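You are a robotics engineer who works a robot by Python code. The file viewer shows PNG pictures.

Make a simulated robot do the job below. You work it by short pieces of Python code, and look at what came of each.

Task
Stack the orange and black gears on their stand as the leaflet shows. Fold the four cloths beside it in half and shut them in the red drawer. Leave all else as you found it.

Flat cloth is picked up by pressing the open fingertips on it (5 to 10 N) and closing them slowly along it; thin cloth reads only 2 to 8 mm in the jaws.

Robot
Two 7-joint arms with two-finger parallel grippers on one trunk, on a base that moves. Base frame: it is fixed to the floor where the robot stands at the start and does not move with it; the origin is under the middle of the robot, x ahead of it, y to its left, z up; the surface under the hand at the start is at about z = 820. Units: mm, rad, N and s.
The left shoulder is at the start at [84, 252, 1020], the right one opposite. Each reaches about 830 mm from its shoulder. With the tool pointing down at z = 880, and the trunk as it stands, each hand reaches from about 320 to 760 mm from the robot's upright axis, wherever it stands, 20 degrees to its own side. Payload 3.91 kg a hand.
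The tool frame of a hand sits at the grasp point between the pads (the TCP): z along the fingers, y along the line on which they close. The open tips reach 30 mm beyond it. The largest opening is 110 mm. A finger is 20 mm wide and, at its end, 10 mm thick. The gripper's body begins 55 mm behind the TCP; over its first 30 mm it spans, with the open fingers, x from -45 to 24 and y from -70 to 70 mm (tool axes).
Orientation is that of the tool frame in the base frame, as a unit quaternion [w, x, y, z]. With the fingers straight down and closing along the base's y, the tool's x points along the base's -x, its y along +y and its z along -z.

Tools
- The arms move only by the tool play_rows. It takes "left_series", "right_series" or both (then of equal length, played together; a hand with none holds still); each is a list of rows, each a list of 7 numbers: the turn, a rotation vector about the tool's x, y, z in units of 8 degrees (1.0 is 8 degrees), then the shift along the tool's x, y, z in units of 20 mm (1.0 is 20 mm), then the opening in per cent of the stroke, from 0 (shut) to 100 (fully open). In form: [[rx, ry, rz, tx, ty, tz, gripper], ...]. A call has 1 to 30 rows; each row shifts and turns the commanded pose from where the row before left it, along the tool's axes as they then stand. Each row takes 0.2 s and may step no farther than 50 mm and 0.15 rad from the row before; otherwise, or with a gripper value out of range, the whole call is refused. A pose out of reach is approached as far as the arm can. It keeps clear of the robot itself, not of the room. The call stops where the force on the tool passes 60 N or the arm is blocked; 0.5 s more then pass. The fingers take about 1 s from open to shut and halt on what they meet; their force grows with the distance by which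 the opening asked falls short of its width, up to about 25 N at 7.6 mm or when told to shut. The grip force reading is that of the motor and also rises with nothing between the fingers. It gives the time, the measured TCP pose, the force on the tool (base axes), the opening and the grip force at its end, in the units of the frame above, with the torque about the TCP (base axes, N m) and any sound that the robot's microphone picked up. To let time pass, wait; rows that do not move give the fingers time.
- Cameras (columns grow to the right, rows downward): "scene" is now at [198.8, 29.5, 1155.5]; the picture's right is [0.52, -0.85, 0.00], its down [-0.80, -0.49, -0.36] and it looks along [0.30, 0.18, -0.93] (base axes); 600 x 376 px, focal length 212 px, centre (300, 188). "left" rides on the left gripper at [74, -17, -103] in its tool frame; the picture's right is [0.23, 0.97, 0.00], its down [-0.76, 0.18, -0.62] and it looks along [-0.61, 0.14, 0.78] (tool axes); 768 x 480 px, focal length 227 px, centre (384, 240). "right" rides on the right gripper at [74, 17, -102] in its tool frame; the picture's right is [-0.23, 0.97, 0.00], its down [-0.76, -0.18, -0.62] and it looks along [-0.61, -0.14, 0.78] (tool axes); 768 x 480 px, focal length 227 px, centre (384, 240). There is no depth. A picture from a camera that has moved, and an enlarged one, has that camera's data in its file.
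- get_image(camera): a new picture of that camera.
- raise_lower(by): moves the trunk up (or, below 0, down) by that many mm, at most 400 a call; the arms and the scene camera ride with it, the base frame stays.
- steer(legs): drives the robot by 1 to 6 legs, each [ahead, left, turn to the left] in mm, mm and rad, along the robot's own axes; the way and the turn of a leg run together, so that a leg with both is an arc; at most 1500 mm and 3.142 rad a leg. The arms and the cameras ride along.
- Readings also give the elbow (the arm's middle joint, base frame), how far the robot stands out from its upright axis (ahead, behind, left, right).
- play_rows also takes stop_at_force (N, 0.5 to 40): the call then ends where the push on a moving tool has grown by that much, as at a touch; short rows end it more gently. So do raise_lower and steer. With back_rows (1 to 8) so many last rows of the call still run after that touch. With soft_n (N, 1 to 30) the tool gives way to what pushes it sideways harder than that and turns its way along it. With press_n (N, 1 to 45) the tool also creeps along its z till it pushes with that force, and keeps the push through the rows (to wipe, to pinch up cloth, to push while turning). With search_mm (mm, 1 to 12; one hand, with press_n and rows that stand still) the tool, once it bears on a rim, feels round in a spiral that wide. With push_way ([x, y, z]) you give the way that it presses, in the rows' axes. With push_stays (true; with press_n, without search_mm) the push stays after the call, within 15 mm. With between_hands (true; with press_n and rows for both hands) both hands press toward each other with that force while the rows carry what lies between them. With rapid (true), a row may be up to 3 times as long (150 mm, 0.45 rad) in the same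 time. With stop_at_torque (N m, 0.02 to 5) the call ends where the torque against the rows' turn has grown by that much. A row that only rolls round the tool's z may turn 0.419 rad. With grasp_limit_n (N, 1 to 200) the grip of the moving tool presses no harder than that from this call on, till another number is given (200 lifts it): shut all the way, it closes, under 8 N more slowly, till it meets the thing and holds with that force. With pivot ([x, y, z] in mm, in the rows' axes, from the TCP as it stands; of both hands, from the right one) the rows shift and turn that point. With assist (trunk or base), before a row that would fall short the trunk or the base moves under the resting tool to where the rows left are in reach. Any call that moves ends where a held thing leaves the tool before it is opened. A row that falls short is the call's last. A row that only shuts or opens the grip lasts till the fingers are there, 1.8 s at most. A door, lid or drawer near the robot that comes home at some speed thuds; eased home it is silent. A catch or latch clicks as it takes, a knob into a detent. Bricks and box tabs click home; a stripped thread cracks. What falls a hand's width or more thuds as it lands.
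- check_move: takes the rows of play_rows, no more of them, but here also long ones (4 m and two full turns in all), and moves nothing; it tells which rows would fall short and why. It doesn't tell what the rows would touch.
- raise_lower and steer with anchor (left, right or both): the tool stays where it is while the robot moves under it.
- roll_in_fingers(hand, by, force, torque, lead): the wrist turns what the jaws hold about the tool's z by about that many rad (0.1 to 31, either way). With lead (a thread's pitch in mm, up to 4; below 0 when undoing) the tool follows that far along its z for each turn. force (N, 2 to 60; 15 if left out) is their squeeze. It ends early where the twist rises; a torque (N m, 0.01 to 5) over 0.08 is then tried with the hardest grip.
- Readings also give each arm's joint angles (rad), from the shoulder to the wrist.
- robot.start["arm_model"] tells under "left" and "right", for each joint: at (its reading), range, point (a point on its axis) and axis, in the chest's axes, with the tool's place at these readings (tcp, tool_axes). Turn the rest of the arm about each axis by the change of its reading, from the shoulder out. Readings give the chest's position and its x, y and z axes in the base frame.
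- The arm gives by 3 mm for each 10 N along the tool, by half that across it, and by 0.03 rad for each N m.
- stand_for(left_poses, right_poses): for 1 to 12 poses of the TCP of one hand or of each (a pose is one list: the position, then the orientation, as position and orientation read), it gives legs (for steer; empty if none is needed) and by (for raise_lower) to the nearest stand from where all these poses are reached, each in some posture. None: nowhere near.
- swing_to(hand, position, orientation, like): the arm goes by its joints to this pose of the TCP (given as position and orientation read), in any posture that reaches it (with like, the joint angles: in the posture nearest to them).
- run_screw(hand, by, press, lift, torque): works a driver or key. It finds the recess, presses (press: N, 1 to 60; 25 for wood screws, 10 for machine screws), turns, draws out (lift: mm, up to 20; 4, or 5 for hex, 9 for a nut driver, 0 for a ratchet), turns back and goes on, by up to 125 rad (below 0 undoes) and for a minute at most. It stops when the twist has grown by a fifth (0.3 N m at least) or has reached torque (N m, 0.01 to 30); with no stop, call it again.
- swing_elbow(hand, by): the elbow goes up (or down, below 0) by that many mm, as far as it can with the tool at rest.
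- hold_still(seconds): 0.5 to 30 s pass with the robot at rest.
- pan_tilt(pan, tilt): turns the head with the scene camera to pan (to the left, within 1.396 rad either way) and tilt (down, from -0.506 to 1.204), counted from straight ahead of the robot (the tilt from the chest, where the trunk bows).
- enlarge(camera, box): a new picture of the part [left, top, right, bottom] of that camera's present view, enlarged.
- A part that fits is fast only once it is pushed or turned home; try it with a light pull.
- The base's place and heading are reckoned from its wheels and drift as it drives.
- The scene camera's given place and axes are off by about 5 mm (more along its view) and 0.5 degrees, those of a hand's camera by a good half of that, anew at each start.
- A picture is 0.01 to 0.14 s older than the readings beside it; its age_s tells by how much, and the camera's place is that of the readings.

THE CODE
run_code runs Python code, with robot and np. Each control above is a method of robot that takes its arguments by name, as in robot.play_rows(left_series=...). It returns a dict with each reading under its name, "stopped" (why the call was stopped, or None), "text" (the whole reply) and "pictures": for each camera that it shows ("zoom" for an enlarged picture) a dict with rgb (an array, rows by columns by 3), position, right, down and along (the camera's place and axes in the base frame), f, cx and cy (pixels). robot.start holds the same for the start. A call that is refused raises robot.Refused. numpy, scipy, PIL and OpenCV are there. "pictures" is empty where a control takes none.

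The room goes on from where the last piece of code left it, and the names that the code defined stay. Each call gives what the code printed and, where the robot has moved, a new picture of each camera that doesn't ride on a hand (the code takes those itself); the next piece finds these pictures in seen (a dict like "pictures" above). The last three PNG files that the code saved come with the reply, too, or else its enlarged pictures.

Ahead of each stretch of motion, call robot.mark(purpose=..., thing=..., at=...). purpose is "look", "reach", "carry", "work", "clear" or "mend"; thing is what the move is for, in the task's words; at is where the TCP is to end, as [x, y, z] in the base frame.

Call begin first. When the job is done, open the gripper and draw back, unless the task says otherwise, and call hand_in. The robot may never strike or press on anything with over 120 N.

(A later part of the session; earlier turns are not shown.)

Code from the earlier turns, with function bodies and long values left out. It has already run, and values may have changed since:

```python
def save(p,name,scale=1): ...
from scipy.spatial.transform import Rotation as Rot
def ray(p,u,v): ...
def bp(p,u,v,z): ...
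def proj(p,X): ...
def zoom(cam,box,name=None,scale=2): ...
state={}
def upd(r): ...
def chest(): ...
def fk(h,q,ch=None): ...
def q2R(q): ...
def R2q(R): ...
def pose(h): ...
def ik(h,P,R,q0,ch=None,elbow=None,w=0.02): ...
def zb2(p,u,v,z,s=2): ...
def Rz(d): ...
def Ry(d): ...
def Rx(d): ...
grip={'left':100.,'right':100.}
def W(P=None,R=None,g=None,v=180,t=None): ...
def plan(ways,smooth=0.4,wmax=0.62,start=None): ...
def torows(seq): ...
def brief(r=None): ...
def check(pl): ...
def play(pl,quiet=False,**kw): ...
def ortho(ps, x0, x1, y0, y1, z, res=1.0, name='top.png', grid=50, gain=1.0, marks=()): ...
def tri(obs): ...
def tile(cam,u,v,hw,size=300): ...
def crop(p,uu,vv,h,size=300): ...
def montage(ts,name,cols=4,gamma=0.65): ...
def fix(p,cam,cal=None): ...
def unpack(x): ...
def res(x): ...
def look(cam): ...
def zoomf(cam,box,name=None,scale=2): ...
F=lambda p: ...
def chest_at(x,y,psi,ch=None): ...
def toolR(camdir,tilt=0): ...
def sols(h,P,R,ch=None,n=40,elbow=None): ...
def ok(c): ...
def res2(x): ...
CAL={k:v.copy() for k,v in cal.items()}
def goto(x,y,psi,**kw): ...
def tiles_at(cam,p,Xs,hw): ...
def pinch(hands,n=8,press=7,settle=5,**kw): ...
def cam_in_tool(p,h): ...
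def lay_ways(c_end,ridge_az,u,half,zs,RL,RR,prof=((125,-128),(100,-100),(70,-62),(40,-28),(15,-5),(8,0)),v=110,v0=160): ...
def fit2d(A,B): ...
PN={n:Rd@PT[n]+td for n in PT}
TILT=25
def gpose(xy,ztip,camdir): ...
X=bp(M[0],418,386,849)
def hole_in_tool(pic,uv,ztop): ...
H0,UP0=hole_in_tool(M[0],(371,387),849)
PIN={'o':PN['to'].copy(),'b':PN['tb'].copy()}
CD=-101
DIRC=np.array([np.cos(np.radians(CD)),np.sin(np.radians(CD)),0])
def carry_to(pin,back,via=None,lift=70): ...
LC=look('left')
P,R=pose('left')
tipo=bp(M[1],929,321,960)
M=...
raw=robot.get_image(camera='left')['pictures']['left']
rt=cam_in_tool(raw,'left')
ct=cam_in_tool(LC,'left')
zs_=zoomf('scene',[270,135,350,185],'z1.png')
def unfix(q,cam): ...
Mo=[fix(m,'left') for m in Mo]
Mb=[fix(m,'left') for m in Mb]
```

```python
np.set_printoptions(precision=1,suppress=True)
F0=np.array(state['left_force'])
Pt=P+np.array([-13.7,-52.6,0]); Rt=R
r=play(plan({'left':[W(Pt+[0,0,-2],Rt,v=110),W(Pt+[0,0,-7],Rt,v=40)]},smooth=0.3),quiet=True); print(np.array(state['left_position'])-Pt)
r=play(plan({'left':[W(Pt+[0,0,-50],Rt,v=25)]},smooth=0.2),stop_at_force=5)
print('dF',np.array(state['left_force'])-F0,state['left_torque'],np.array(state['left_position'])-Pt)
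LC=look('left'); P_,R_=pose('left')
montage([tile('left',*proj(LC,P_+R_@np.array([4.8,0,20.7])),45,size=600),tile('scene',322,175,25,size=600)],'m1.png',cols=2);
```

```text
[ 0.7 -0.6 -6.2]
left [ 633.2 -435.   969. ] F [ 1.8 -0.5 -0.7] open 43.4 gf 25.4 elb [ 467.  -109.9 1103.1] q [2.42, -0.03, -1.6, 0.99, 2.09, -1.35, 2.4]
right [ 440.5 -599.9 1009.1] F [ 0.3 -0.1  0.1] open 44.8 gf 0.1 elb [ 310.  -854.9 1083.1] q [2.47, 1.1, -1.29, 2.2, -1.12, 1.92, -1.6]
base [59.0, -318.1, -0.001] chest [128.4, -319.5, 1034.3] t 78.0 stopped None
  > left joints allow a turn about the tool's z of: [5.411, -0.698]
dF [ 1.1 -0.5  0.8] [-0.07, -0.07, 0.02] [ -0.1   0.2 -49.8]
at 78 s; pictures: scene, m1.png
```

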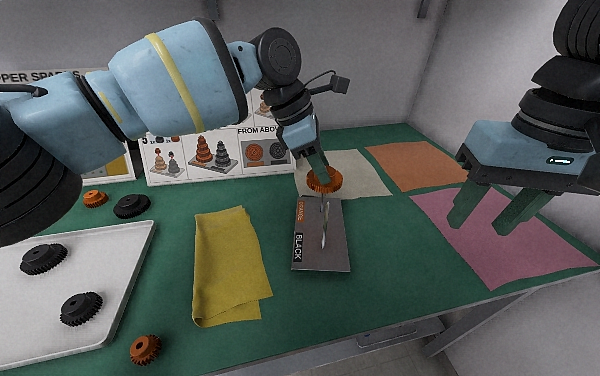

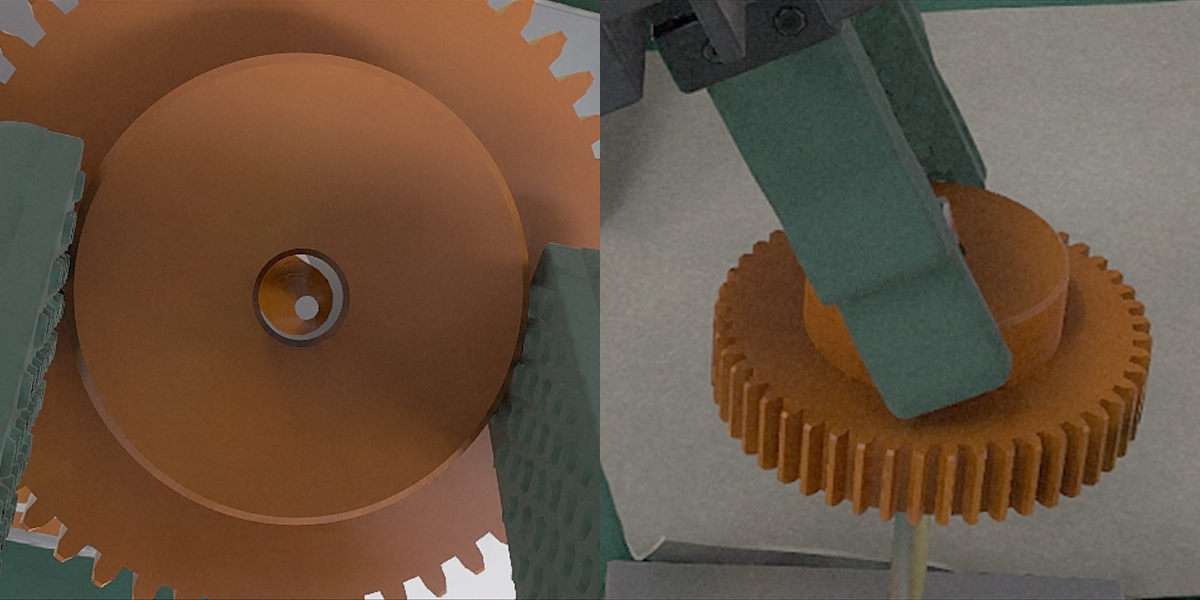

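```python
Pb=Pt+[0.4,0.4,0]
r=play(plan({'left':[W([Pb[0],Pb[1],882],Rt,v=25),W([Pb[0],Pb[1],875.5],Rt,v=7)]},smooth=0.2),stop_at_force=4)
print('dF',np.array(state['left_force'])-F0,state['left_torque'])
LC=look('left'); P_,R_=pose('left')
montage([tile('left',*proj(LC,P_+R_@np.array([4.8,0,20.7])),80,size=600),tile('scene',322,205,45,size=600)],'m1.png',cols=2);
```

```text
left [ 633.2 -435.3  954. ] F [ 0.3  0.1 -0.8] open 43.4 gf 25.2 elb [ 469.1 -108.9 1095. ] q [2.39, -0.03, -1.61, 1.0, 2.07, -1.33, 2.4]
right [ 440.3 -599.9 1009.2] F [ 0.2 -0.1  0.2] open 44.8 gf 0.1 elb [ 310.  -854.9 1083.1] q [2.47, 1.1, -1.29, 2.2, -1.12, 1.92, -1.6]
base [58.9, -318.1, -0.001] chest [128.2, -319.4, 1034.3] t 79.6 stopped stopped in row 5 (left hand): the force on the tool changed by as much as was asked; the commanded pose now lies on the row's line, as far along as the tool got
  > left joints allow a turn about the tool's z of: [5.411, -0.698]
  > stopped in row 5 (left hand): the force on the tool changed by as much as was asked; the commanded pose now lies on the row's line, as far along as the tool got
dF [-0.4  0.1  0.7] [0.02, -0.05, 0.01]
at 80 s; pictures: scene, m1.png
```

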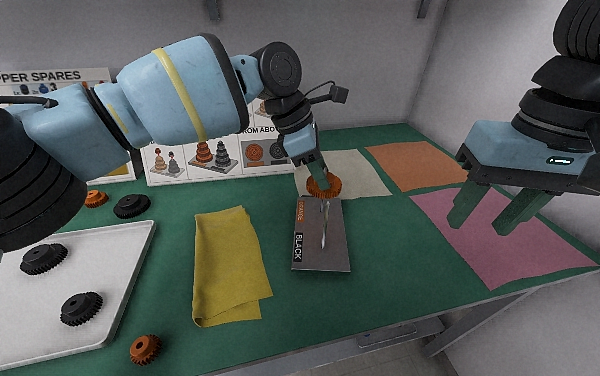

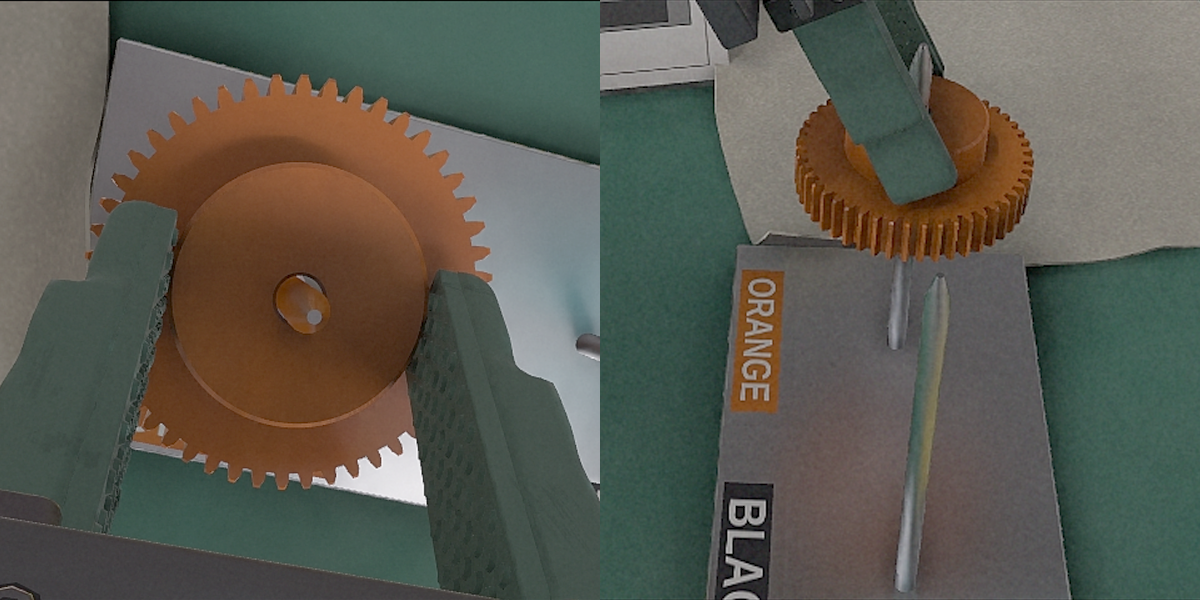

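```python
r=play(plan({'left':[W([Pb[0],Pb[1],882],Rt,v=25),W([Pb[0],Pb[1],876],Rt,v=7)]},smooth=0.2),stop_at_force=8)
print('dF',np.array(state['left_force'])-F0,state['left_torque'])
LC=look('left'); P_,R_=pose('left')
montage([tile('left',*proj(LC,P_+R_@np.array([4.8,0,20.7])),80,size=600),tile('scene',322,205,45,size=600)],'m1.png',cols=2);
```

```text
left [ 633.7 -435.3  880.1] F [-0.5  0.4  5.6] open 43.4 gf 25.2 elb [ 475.9 -100.1 1057.1] q [2.28, -0.0, -1.67, 1.07, 2.01, -1.2, 2.38]
right [ 439.8 -599.8 1009.3] F [ 0.  -0.8 -0.2] open 44.8 gf 0.1 elb [ 310.  -854.9 1083.1] q [2.47, 1.1, -1.29, 2.2, -1.12, 1.92, -1.6]
base [58.9, -318.1, -0.001] chest [127.3, -319.6, 1034.6] t 83.8 stopped None
  > left joints allow a turn about the tool's z of: [5.411, -0.698]
dF [-1.2  0.4  7.1] [-0.03, -0.09, -0.02]
at 84 s; pictures: scene, m1.png
```

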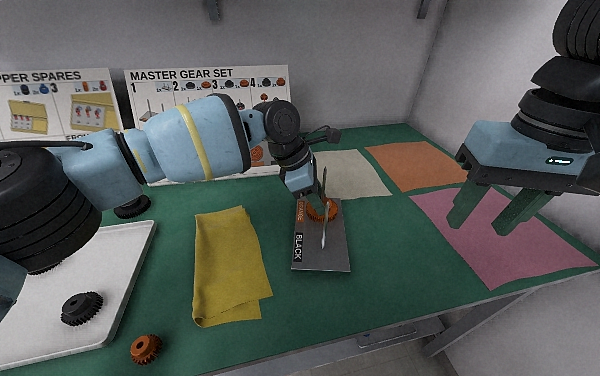

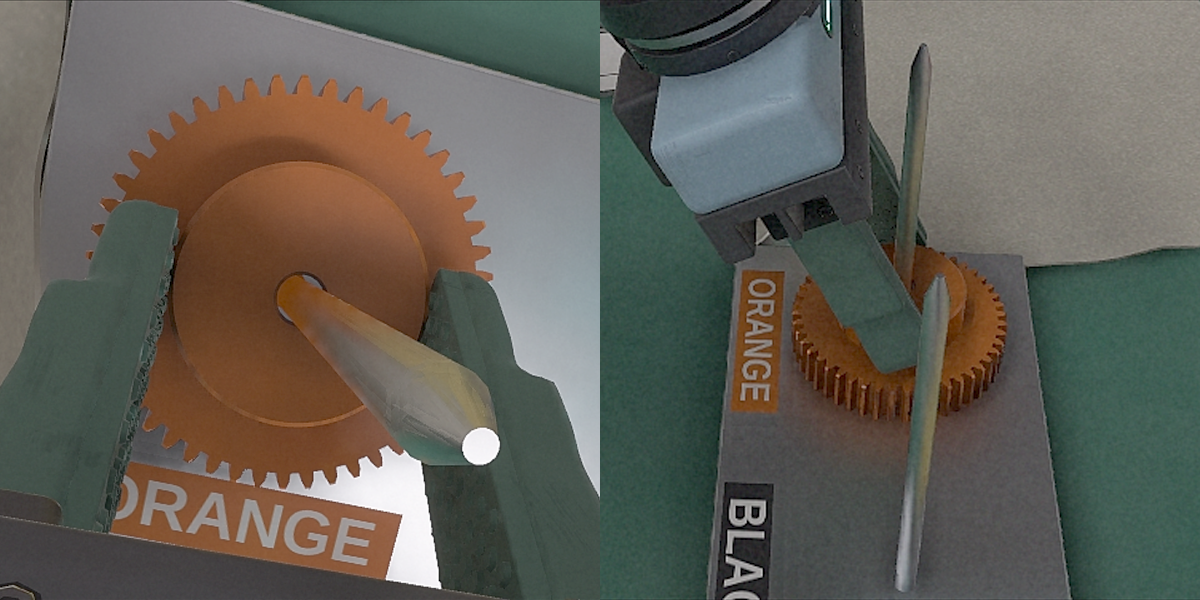

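```python
SEAT={'o1':(pose('left'))}
PINH={'o':np.array([630.5,-447.4,959.5]),'b':np.array([532.7,-426.0,959.5])}   # as the left hand's camera sees them
PIN={k:v.copy() for k,v in PINH.items()}
HUB={'1':43.4,'2':38,'3':29,'4':23}
def release_and_go(prev,name,camdir,ztop,up=50,via=None):
    P0,R0=pose('left'); g0=(HUB[prev[1]]+16)/1.1; g1=(HUB[name[1]]+20)/1.1
    robot.mark(purpose="clear", thing="gear on its pin", at=(P0-45*R0[:,2]).round().tolist())
    r=play(plan({'left':[W(P0+[0,0,0.5],R0,g0,t=0.4),W(P0+[0,0,1],R0,g0,t=0.2),W(P0-35*R0[:,2],R0,g0,v=110)]},smooth=0.2),quiet=True)
    if r['stopped']: return brief(r)
    P1,R1=pose('left'); Pg,Rg=gpose(PN[name],ztop-10+up,camdir)
    robot.mark(purpose="reach", thing=NAME[name], at=gpose(PN[name],ztop-10,camdir)[0].round().tolist())
    a=P1-60*DIRC+[0,0,15]; a[2]=max(a[2],935); b=Pg+(a-Pg)*0.25; b[2]=max(Pg[2]+25,935)
    if via is not None: b=b+via
    pl=plan({'left':[W(a,R0,g0,v=180),W(b,toolR(camdir+0.15*(CD-camdir),TILT),g1,v=230),W(Pg,Rg,g1,v=180)]},wmax=0.7)
    if ok(check(pl)): play(pl)
    return gear_view(name)
def gear_view(name,hw=55):
    global LC
    LC=look('left'); return montage([fix(tile('left',*proj(LC,PN[name]),hw,size=700),'left'),crop(LC,384,240,240,700)],'m1.png',cols=2)
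NAME=dict(o1='largest orange gear',b1='largest black gear',o2='second orange gear',b2='second black gear',o3='third orange gear',b3='third black gear',o4='smallest orange gear',b4='smallest black gear')
M=release_and_go('o1','b1',-62,849)
```

```text
13 rows; every row is in reach
left [723.4  21.3 916.9] F [ 0.5  0.1 -0.4] open 62.4 gf 0.1 elb [ 386.1  160.2 1065.1] q [2.37, 0.84, -1.7, 1.16, 1.99, -1.33, 2.34]
right [ 440.3 -600.  1009.2] F [-0.4 -0.6 -0.3] open 44.8 gf 0.0 elb [ 311.1 -854.9 1081.7] q [2.47, 1.1, -1.29, 2.19, -1.12, 1.92, -1.6]
base [59.0, -318.1, -0.001] chest [128.2, -319.8, 1033.4] t 89.1 stopped None
  > left joints allow a turn about the tool's z of: [5.411, -0.698]
at 89 s; pictures: scene, m1.png
```

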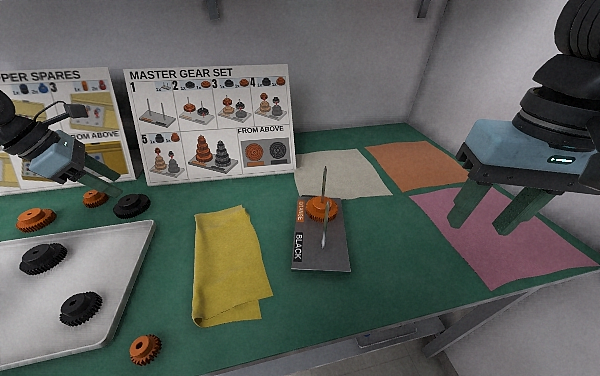

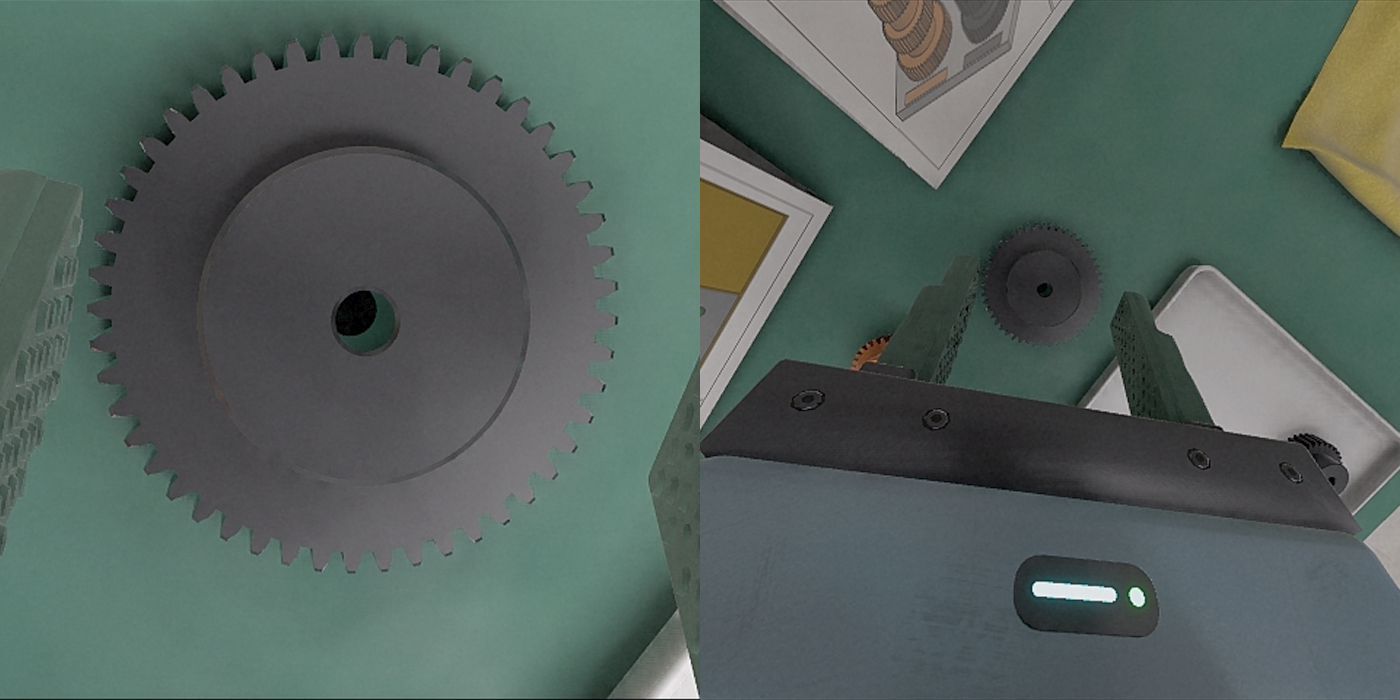

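```python
def grasp(name,uv,ztop,camdir,dz=-11):
    global X,H0,UP0
    X=bp(M[0],*uv,ztop); print('bore',X,X-PN[name]); P,R=gpose(X,ztop+dz,camdir); g=(HUB[name[1]]+15)/1.1
    r=play(plan({'left':[W(P+[0,0,18],R,g,v=120),W(P,R,g,v=50)]},smooth=0.2),quiet=True); print('down',np.array(state['left_position'])-P,state['left_force'],r['stopped'])
    if r['stopped'] or abs(state['left_force'][2])>12: return False
    r=upd(robot.play_rows(left_series=[[0,0,0,0,0,0,0]])); grip['left']=0; print('grip',state['left_opening'],state['left_grasp_force'],state['left_force'])
    P,R=pose('left'); H0=R.T@(X-P); H0[1]=0; UP0=R.T@np.array([0,0,1.]); print('H0',H0)
    return state['left_opening']>HUB[name[1]]-5
def pin_view(pin):
    global LC,P,R
    LC=look('left'); P,R=pose('left')
    return montage([fix(tile('left',*proj(LC,P+R@H0),24,size=600),'left'),fix(tile('left',*proj(LC,PIN[pin]),20,size=600),'left')],'m1.png',cols=2)
if grasp('b1',(365,321),849,-62):
    robot.mark(purpose="carry", thing="largest black gear, onto the black pin", at=gpose(PIN['b'],853,CD)[0].round().tolist())
    carry_to('b',52,via=np.array([0,0,0]))
    M=pin_view('b')
```

```text
bore [728.5   8.4 849. ] [ 0.9 -4.1  0.3]
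down [-0.2 -0.3  0.1] [0.4, 0.1, -0.3] None
grip 42.8 24.7 [0.5, 0.2, -0.3]
H0 [ 2.6  0.  20. ]
15 rows; every row is in reach
left [ 542.5 -363.9 1020.1] F [ 0.2  0.1 -1. ] open 42.8 gf 24.8 elb [ 451.    -1.1 1141. ] q [2.54, 0.29, -1.54, 1.56, 2.12, -1.32, 2.66]
right [ 440.3 -599.9 1009.2] F [-0.5 -0.4 -0.3] open 44.8 gf 0.0 elb [ 310.9 -854.9 1082.1] q [2.46, 1.1, -1.28, 2.2, -1.12, 1.92, -1.6]
base [59.0, -318.1, -0.001] chest [127.9, -319.8, 1034.3] t 94.7 stopped None
  > left joints allow a turn about the tool's z of: [5.76, -0.698]
at 95 s; pictures: scene, m1.png
```

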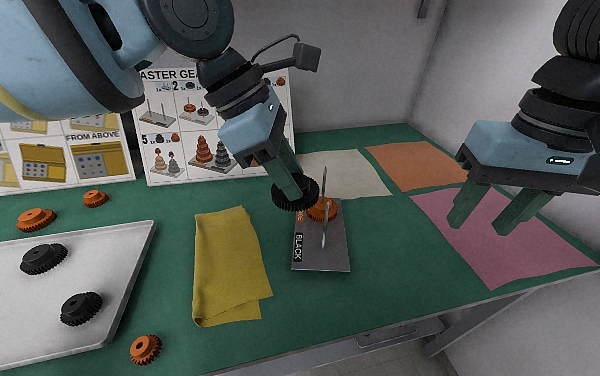

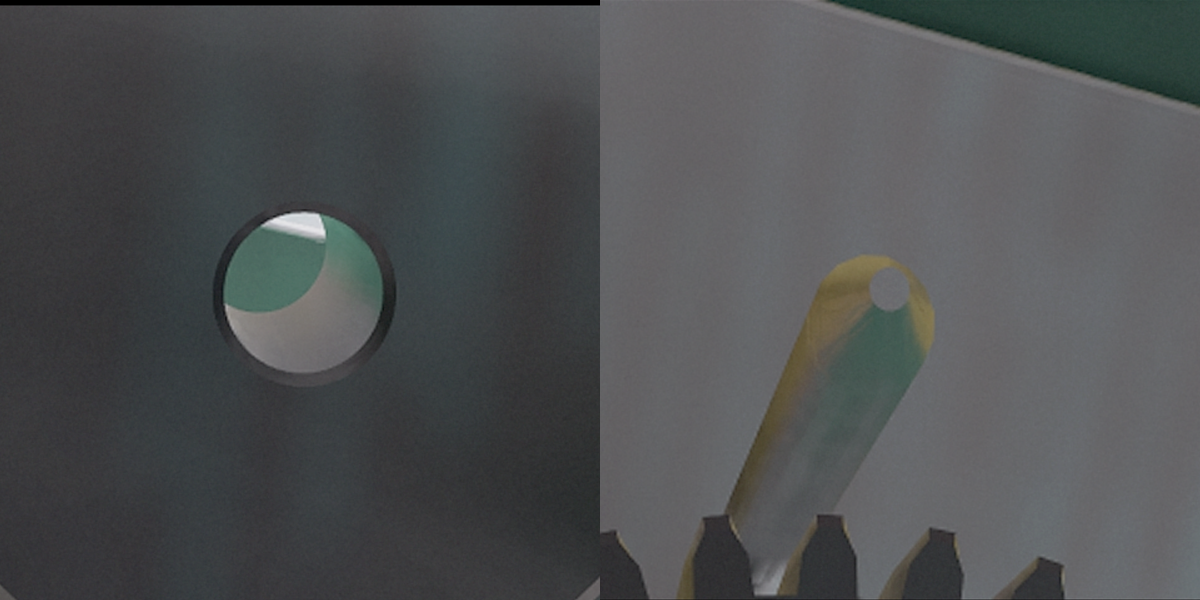

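```python
def insert(pin,level,top,bot,tip,zseat=None,over=1.5):
    P,R=pose('left'); zt=(P+R@H0)[2]
    t=bp(M[0],*top,zt); b=bp(M[0],*bot,zt-30); p=bp(M[1],*tip,959.5)
    print('top',t,'bottom',b,'tilt deg',np.degrees((t-b)[:2]/30),'tip',p,p-PINH[pin])
    sh=p-(0.6*b+0.4*t); sh[2]=0; F0=np.array(state['left_force'])
    zs=(863.7+30*(level-1)) if zseat is None else zseat
    Pt=P+sh; zend=P[2]+zs-zt; zgap=zt-30-959.5
    r=play(plan({'left':[W(Pt+[0,0,-1],R,v=110),W(Pt+[0,0,-(zgap-6)],R,v=40)]},smooth=0.3),quiet=True)
    if r['stopped']: return brief(r)
    r=play(plan({'left':[W([Pt[0],Pt[1],zend+4],R,v=45),W([Pt[0],Pt[1],zend-over],R,v=7)]},smooth=0.2),stop_at_force=8,quiet=True)
    P_,R_=pose('left'); print('stopped',r['stopped']); print('rest to seat',P_-[Pt[0],Pt[1],zend],'dF',np.array(state['left_force'])-F0,state['left_torque'])
    LC=look('left'); S=look('scene')
    montage([tile('left',*proj(LC,P_+R_@H0),80,size=600),tile('scene',*proj(S,PIN[pin]+[4,0,-70]),50,size=600)],'m1.png',cols=2)
insert('b',1,(304,293),(259,245),(889,289))
```

```text
top [ 540.2 -374.8 1003.1] bottom [ 540.  -374.4  973.1] tilt deg [ 0.3 -0.8] tip [ 533.3 -426.5  959.5] [ 0.6 -0.5  0. ]
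stopped None
rest to seat [-0.5  0.1 -1.3] dF [-0.1 -0.1  0.2] [0.04, -0.05, 0.01]
at 103 s; pictures: scene, m1.png
```

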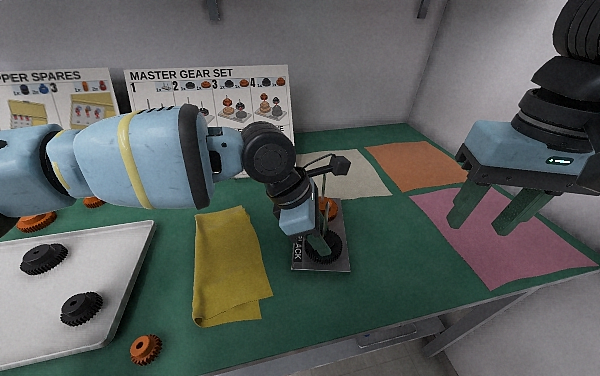

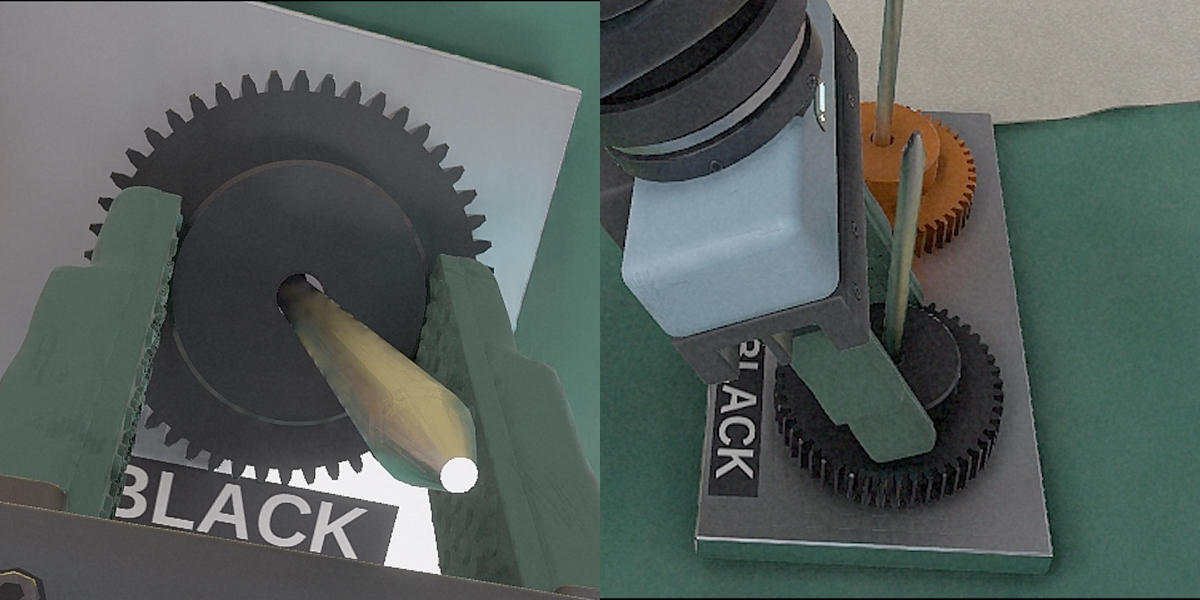

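```python
def touch_down(d=4):
    P,R=pose('left'); F0=np.array(state['left_force'])
    r=play(plan({'left':[W(P-[0,0,d],R,v=6)]},smooth=0.1),stop_at_force=4,quiet=True)
    print('touch',np.array(state['left_position'])-P,np.array(state['left_force'])-F0,r['stopped'] is not None,'hub top',(pose('left')[0]+pose('left')[1]@H0)[2]); return r
r=touch_down()
if r['stopped'] or state['left_force'][2]>1.5: M=release_and_go('b1','o2',-43,849)
```

```text
touch [ 0.1 -0.1 -1.2] [-0.5 -0.1  1.1] True hub top 861.2003270112762
18 rows; every row is in reach
left [703.4 216.4 916. ] F [-0.2  0.  -0.5] open 59.9 gf 0.0 elb [ 347.1  196.1 1062. ] q [2.39, 1.0, -1.75, 0.85, 2.0, -1.38, 2.22]
right [ 440.2 -599.9 1009.3] F [-0.3 -0.5 -0.1] open 44.8 gf 0.0 elb [ 310.2 -855.1 1082.1] q [2.47, 1.1, -1.28, 2.2, -1.12, 1.92, -1.6]
base [58.9, -318.1, -0.001] chest [127.9, -319.7, 1034.3] t 110.0 stopped None
  > left joints allow a turn about the tool's z of: [5.236, -0.698]
at 110 s; pictures: scene, m1.png
```

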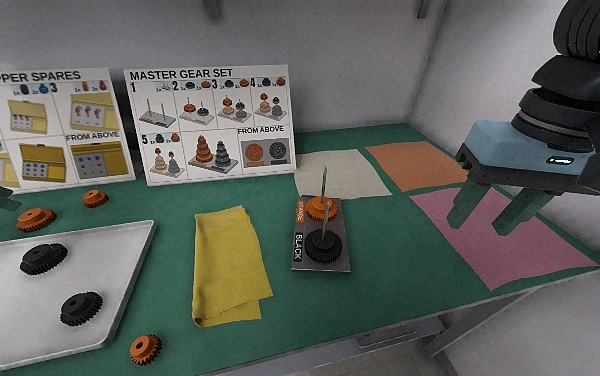

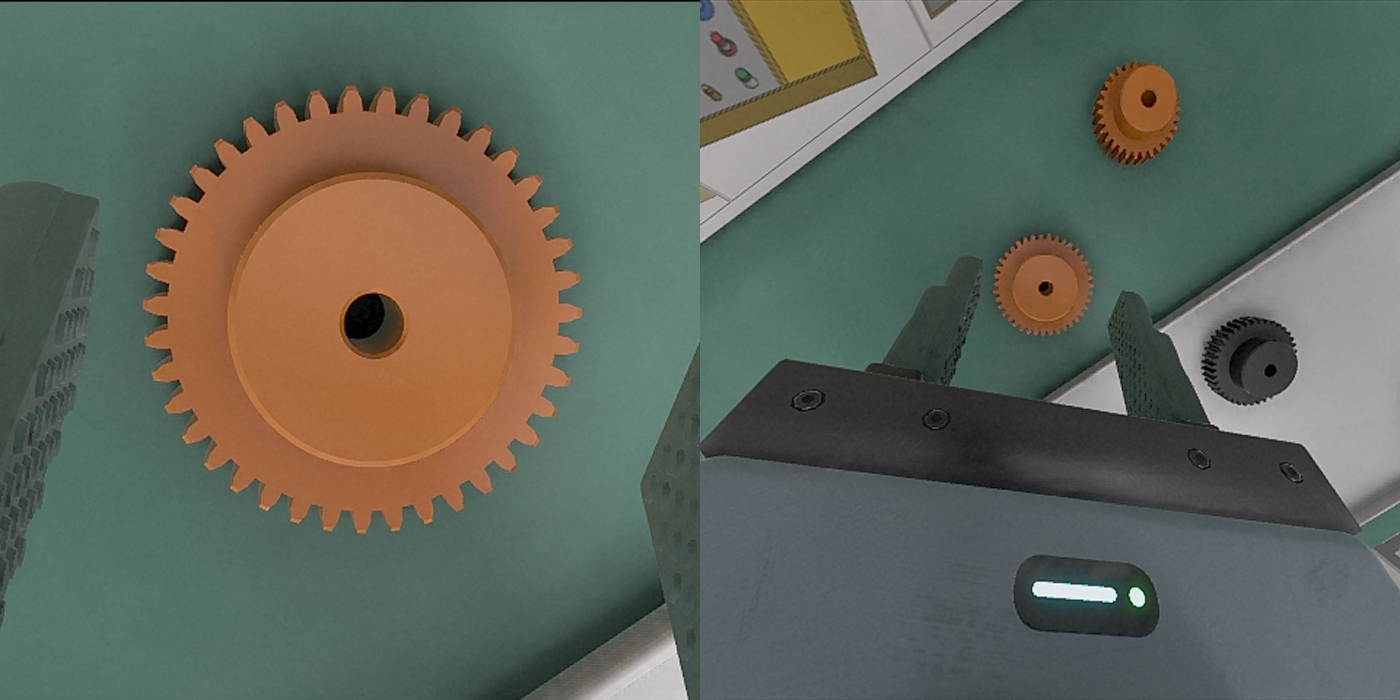

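```python
if grasp('o2',(374,323),849,-43):
    robot.mark(purpose="carry", thing="second orange gear, onto the orange pin", at=gpose(PIN['o'],881,CD)[0].round().tolist())
    carry_to('o',46,via=np.array([0,0,0]))
    M=pin_view('o')
```

```text
bore [712.8 204.8 849. ] [ 1.3 -4.5  0.3]
down [0.2 0.  0.2] [0.0, 0.1, -0.5] None
grip 37.0 25.1 [0.0, -0.1, -0.3]
H0 [ 2.5  0.  20.2]
19 rows; every row is in reach
left [ 640.4 -392.  1019.9] F [-0.1  0.3 -0.7] open 37.0 gf 24.8 elb [ 463.1  -81.  1126. ] q [2.48, 0.05, -1.56, 1.0, 2.13, -1.45, 2.37]
right [ 440.3 -599.9 1009.2] F [ 0.1 -0.2 -0.1] open 44.8 gf 0.1 elb [ 309.9 -855.1 1083. ] q [2.47, 1.1, -1.29, 2.2, -1.12, 1.91, -1.6]
base [58.9, -318.1, -0.001] chest [127.9, -319.8, 1034.4] t 116.5 stopped None
  > left joints allow a turn about the tool's z of: [5.411, -0.698]
at 116 s; pictures: scene, m1.png
```

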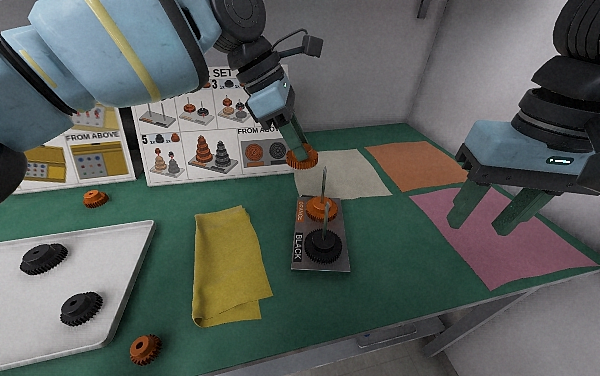

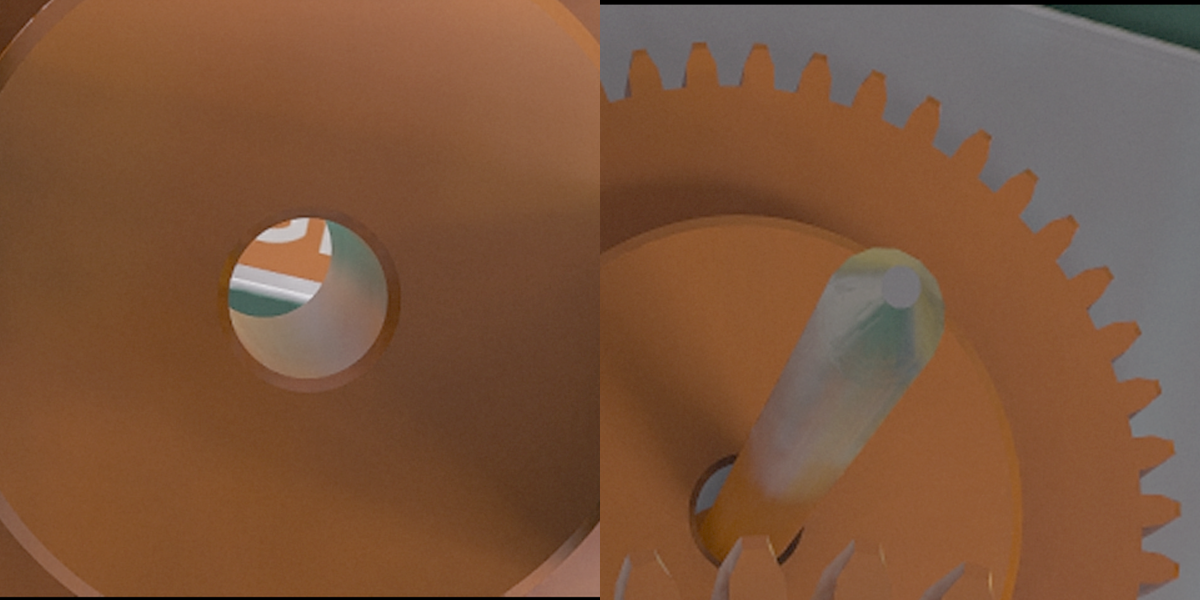

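```python
insert('o',2,(308,298),(264,250),(901,287),zseat=892.5,over=2.5)
```

```text
top [ 638.  -402.7 1002.6] bottom [ 637.8 -402.3  972.6] tilt deg [ 0.4 -0.7] tip [ 630.5 -448.   959.5] [-0.  -0.6  0. ]
stopped None
rest to seat [-0.4  0.2 -1.7] dF [0.7 0.1 0.3] [0.03, -0.04, 0.0]
at 123 s; pictures: scene, m1.png
```

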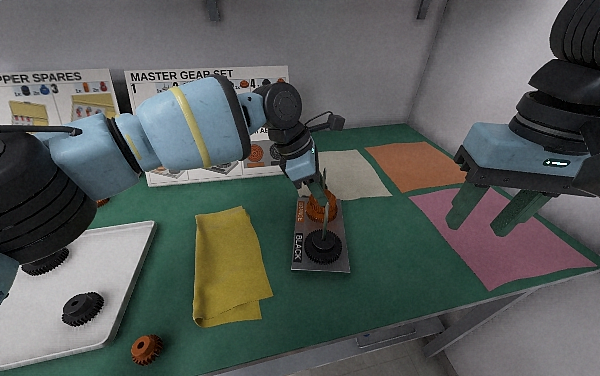

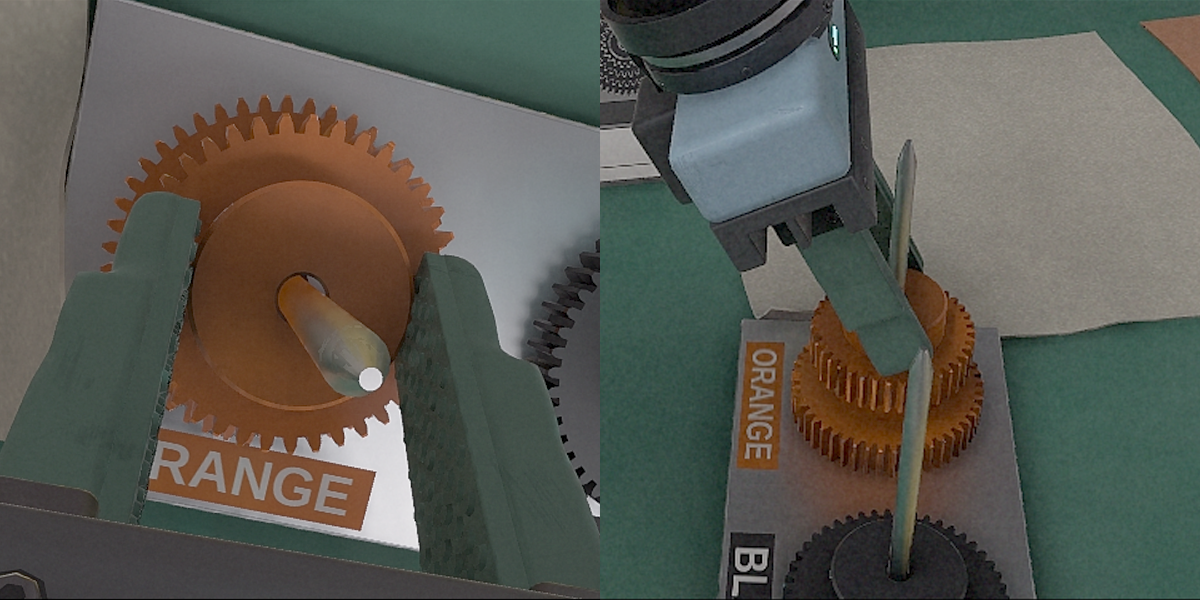

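```python
HUB['2']=37; HUB['1']=43
for n in('b2','o3','b3','b4','o4'): PN[n][:2]+=[1,-3.5]
r=touch_down()
if r['stopped'] or state['left_force'][2]>1.5: M=release_and_go('o2','b2',-50,851.5)
```

```text
touch [ 0.   0.  -0.1] [-0.4 -0.1  0.8] True hub top 890.7277151924753
16 rows; every row is in reach
left [590.1 116.9 919.3] F [ 0.2  0.  -0.3] open 56.0 gf 0.0 elb [ 242.   251.1 1050. ] q [2.46, 1.36, -1.72, 1.69, 1.88, -1.32, 2.59]
right [ 440.1 -600.  1009.3] F [-0.6 -0.9  0.3] open 44.8 gf 0.1 elb [ 309.1 -856.  1085. ] q [2.46, 1.1, -1.29, 2.2, -1.13, 1.91, -1.6]
base [58.9, -318.2, -0.001] chest [127.2, -319.7, 1037.3] t 129.5 stopped None
  > left joints allow a turn about the tool's z of: [5.585, -0.349]
at 129 s; pictures: scene, m1.png
```

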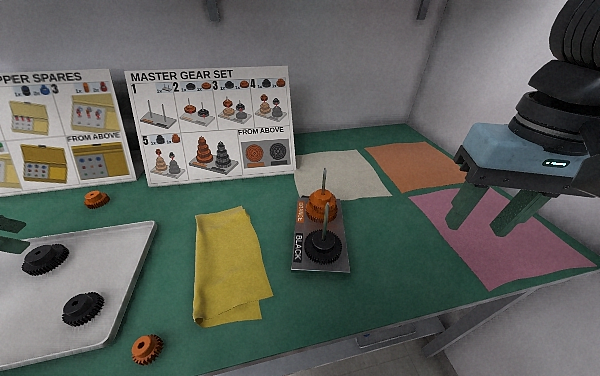

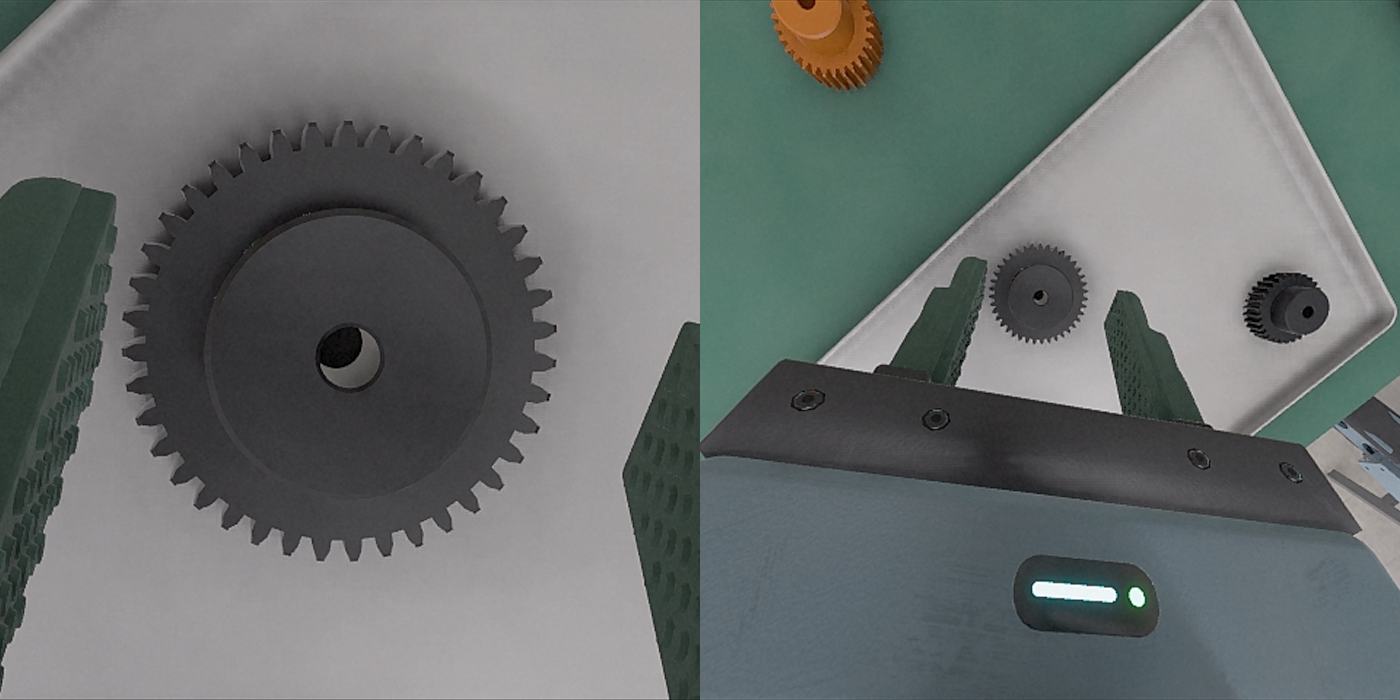

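```python
if grasp('b2',(350,358),852,-50):
    robot.mark(purpose="carry", thing="second black gear, onto the black pin", at=gpose(PIN['b'],881,CD)[0].round().tolist())
    carry_to('b',46,via=np.array([0,0,0]))
    M=pin_view('b')
```

```text
bore [595.3 109.7 852. ] [-0.8  0.6  0.3]
down [ 0.7  0.3 -0.3] [0.1, -0.3, 0.3] None
grip 36.7 24.9 [0.5, -0.1, -0.2]
H0 [ 2.9  0.  19.7]
16 rows; every row is in reach
left [ 541.7 -370.4 1019.7] F [ 0.1  0.1 -0.3] open 36.7 gf 24.7 elb [ 453.    -7.1 1138. ] q [2.54, 0.28, -1.53, 1.55, 2.11, -1.32, 2.68]
right [ 440.3 -599.7 1009.2] F [ 0.1 -0.2 -0.3] open 44.8 gf 0.1 elb [ 311.  -854.9 1081. ] q [2.47, 1.09, -1.28, 2.19, -1.12, 1.92, -1.6]
base [58.9, -318.1, -0.001] chest [128.7, -319.3, 1031.9] t 135.3 stopped None
  > left joints allow a turn about the tool's z of: [5.76, -0.698]
at 135 s; pictures: scene, m1.png
```

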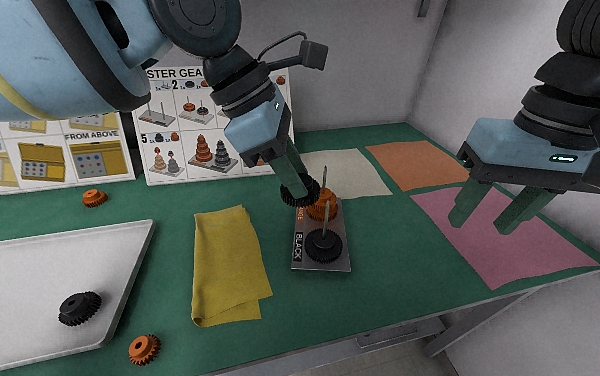

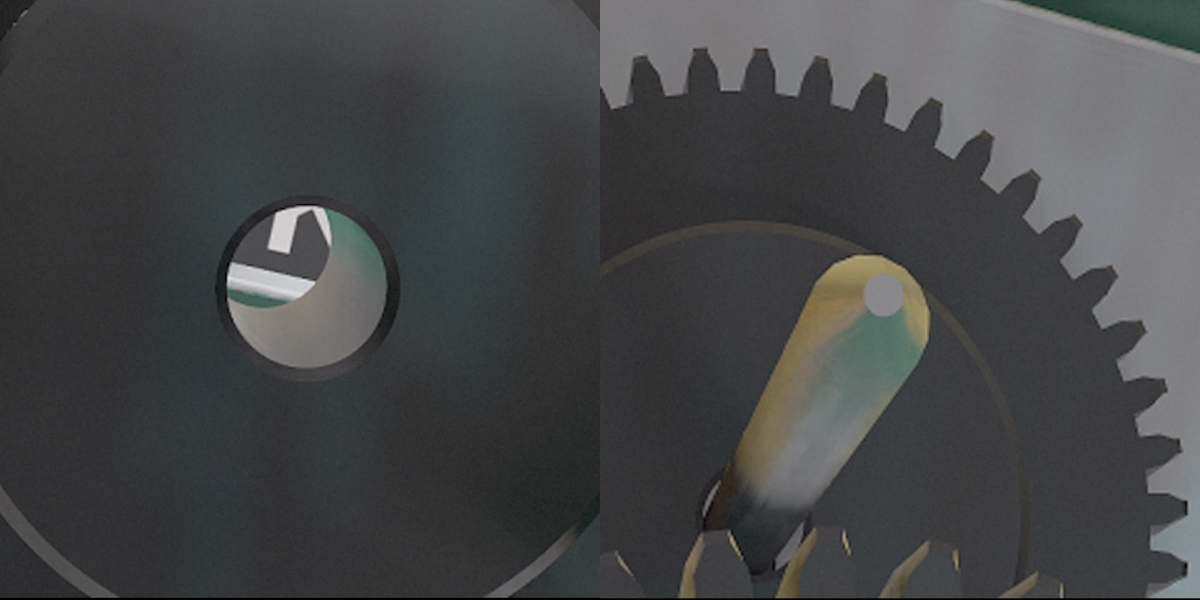

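```python
def insert(pin,top,bot,tip,zseat,over=3):
    P,R=pose('left'); zt=(P+R@H0)[2]
    t=bp(M[0],*top,zt); b=bp(M[0],*bot,zt-30); p=bp(M[1],*tip,959.5)
    print('tilt deg',np.degrees((t-b)[:2]/30),'tip',p,p-PINH[pin])
    sh=p-(0.6*b+0.4*t); sh[2]=0; F0=np.array(state['left_force'])
    Pt=P+sh; zend=P[2]+zseat-zt; zgap=zt-30-959.5
    r=play(plan({'left':[W(Pt+[0,0,-1],R,v=110),W(Pt+[0,0,-(zgap-6)],R,v=40)]},smooth=0.3),quiet=True)
    if r['stopped']: brief(r); return False
    r=play(plan({'left':[W([Pt[0],Pt[1],zend+3],R,v=45),W([Pt[0],Pt[1],zend-over],R,v=7)]},smooth=0.2),stop_at_force=7,quiet=True)
    P_,R_=pose('left'); dF=np.array(state['left_force'])-F0; rest=P_-[Pt[0],Pt[1],zend]
    print('stopped',r['stopped']); print('rest to seat',rest,'dF',dF,state['left_torque'])
    LC=look('left'); S=look('scene')
    montage([tile('left',*proj(LC,P_+R_@H0),80,size=500),tile('scene',*proj(S,PIN[pin]+[4,0,-60]),50,size=500)],'m0.png',cols=2)
    return abs(rest[2])<3 and (r['stopped'] is not None or dF[2]>1.5)
if insert('b',(307,287),(263,241),(884,295),891): M=release_and_go('b2','o3',-53,849)
```

```text
tilt deg [ 0.3 -0.9] tip [ 533.5 -426.2  959.5] [ 0.8 -0.2  0. ]
stopped None
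rest to seat [ 0.  -0.6 -1.3] dF [-0.2 -0.2  2.2] [0.02, 0.0, -0.01]
16 rows; every row is in reach
left [762.5 118.3 917.1] F [ 0.1 -0.4 -0.1] open 49.8 gf 0.1 elb [ 412.   130.9 1056.9] q [2.32, 0.73, -1.64, 0.66, 1.98, -1.44, 2.14]
right [ 440.2 -599.9 1009.3] F [-0.2 -0.8 -0.1] open 44.8 gf 0.0 elb [ 310.8 -854.9 1080.7] q [2.47, 1.09, -1.28, 2.19, -1.12, 1.92, -1.6]
base [58.9, -318.2, -0.001] chest [128.4, -319.5, 1031.6] t 147.3 stopped None
  > left joints allow a turn about the tool's z of: [5.061, -0.873]
at 147 s; pictures: scene, m0.png, m1.png
```

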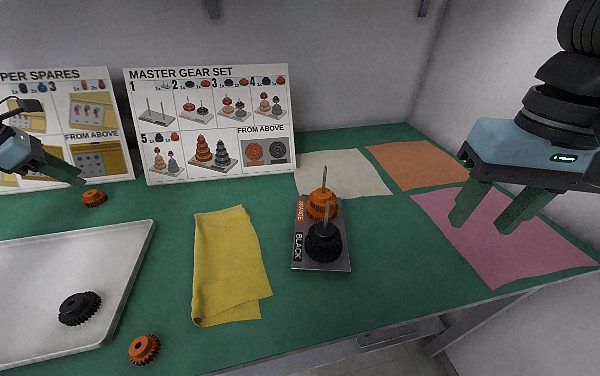

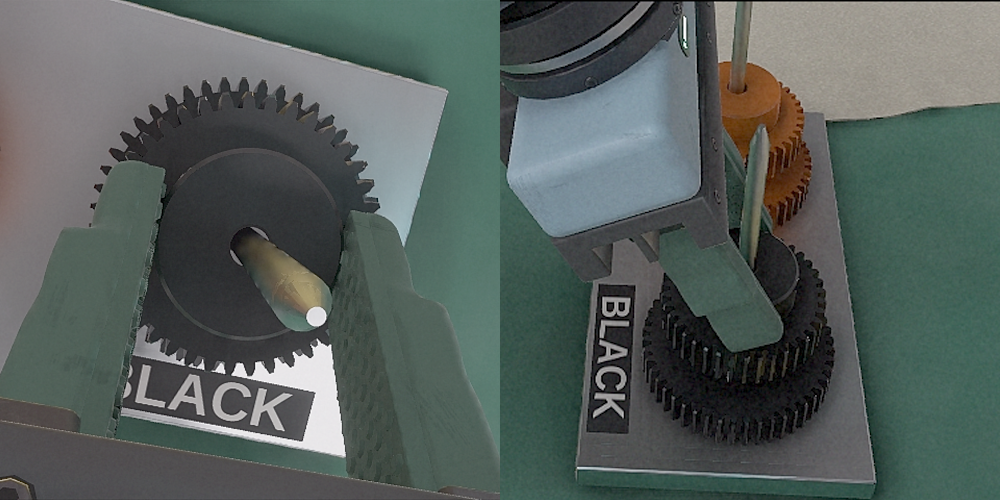

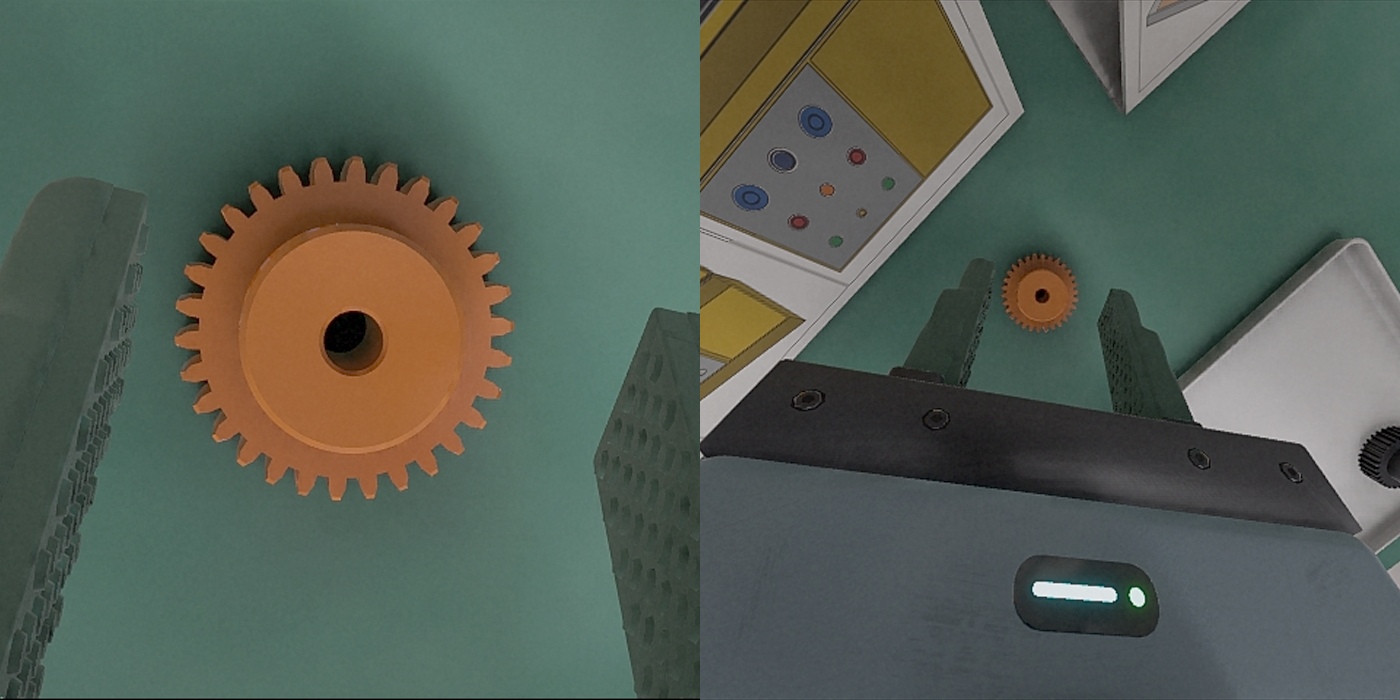

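```python
if grasp('o3',(354,342),849,-53):
    robot.mark(purpose="carry", thing="third orange gear, onto the orange pin", at=gpose(PIN['o'],911,CD)[0].round().tolist())
    carry_to('o',40,via=np.array([-10,0,0]))
    M=pin_view('o')
```

```text
bore [767.8 110.1 849. ] [ 0.5 -1.1  0.3]
down [0.1 0.7 0.2] [0.3, -0.2, -0.2] None
grip 28.6 25.1 [0.4, 0.1, 0.0]
H0 [ 3.   0.  20.7]
17 rows; every row is in reach
left [ 640.1 -396.8 1020.8] F [ 0.2  0.1 -0.2] open 28.6 gf 25.3 elb [ 463.  -86. 1124.] q [2.49, 0.04, -1.54, 0.98, 2.12, -1.46, 2.37]
right [ 440.2 -599.8 1009.2] F [-0.4 -0.5 -0.1] open 44.8 gf 0.0 elb [ 311. -855. 1082.] q [2.48, 1.09, -1.29, 2.19, -1.12, 1.92, -1.6]
base [58.9, -318.1, -0.001] chest [128.4, -319.5, 1031.7] t 153.3 stopped None
  > left joints allow a turn about the tool's z of: [5.411, -0.698]
at 153 s; pictures: scene, m1.png
```

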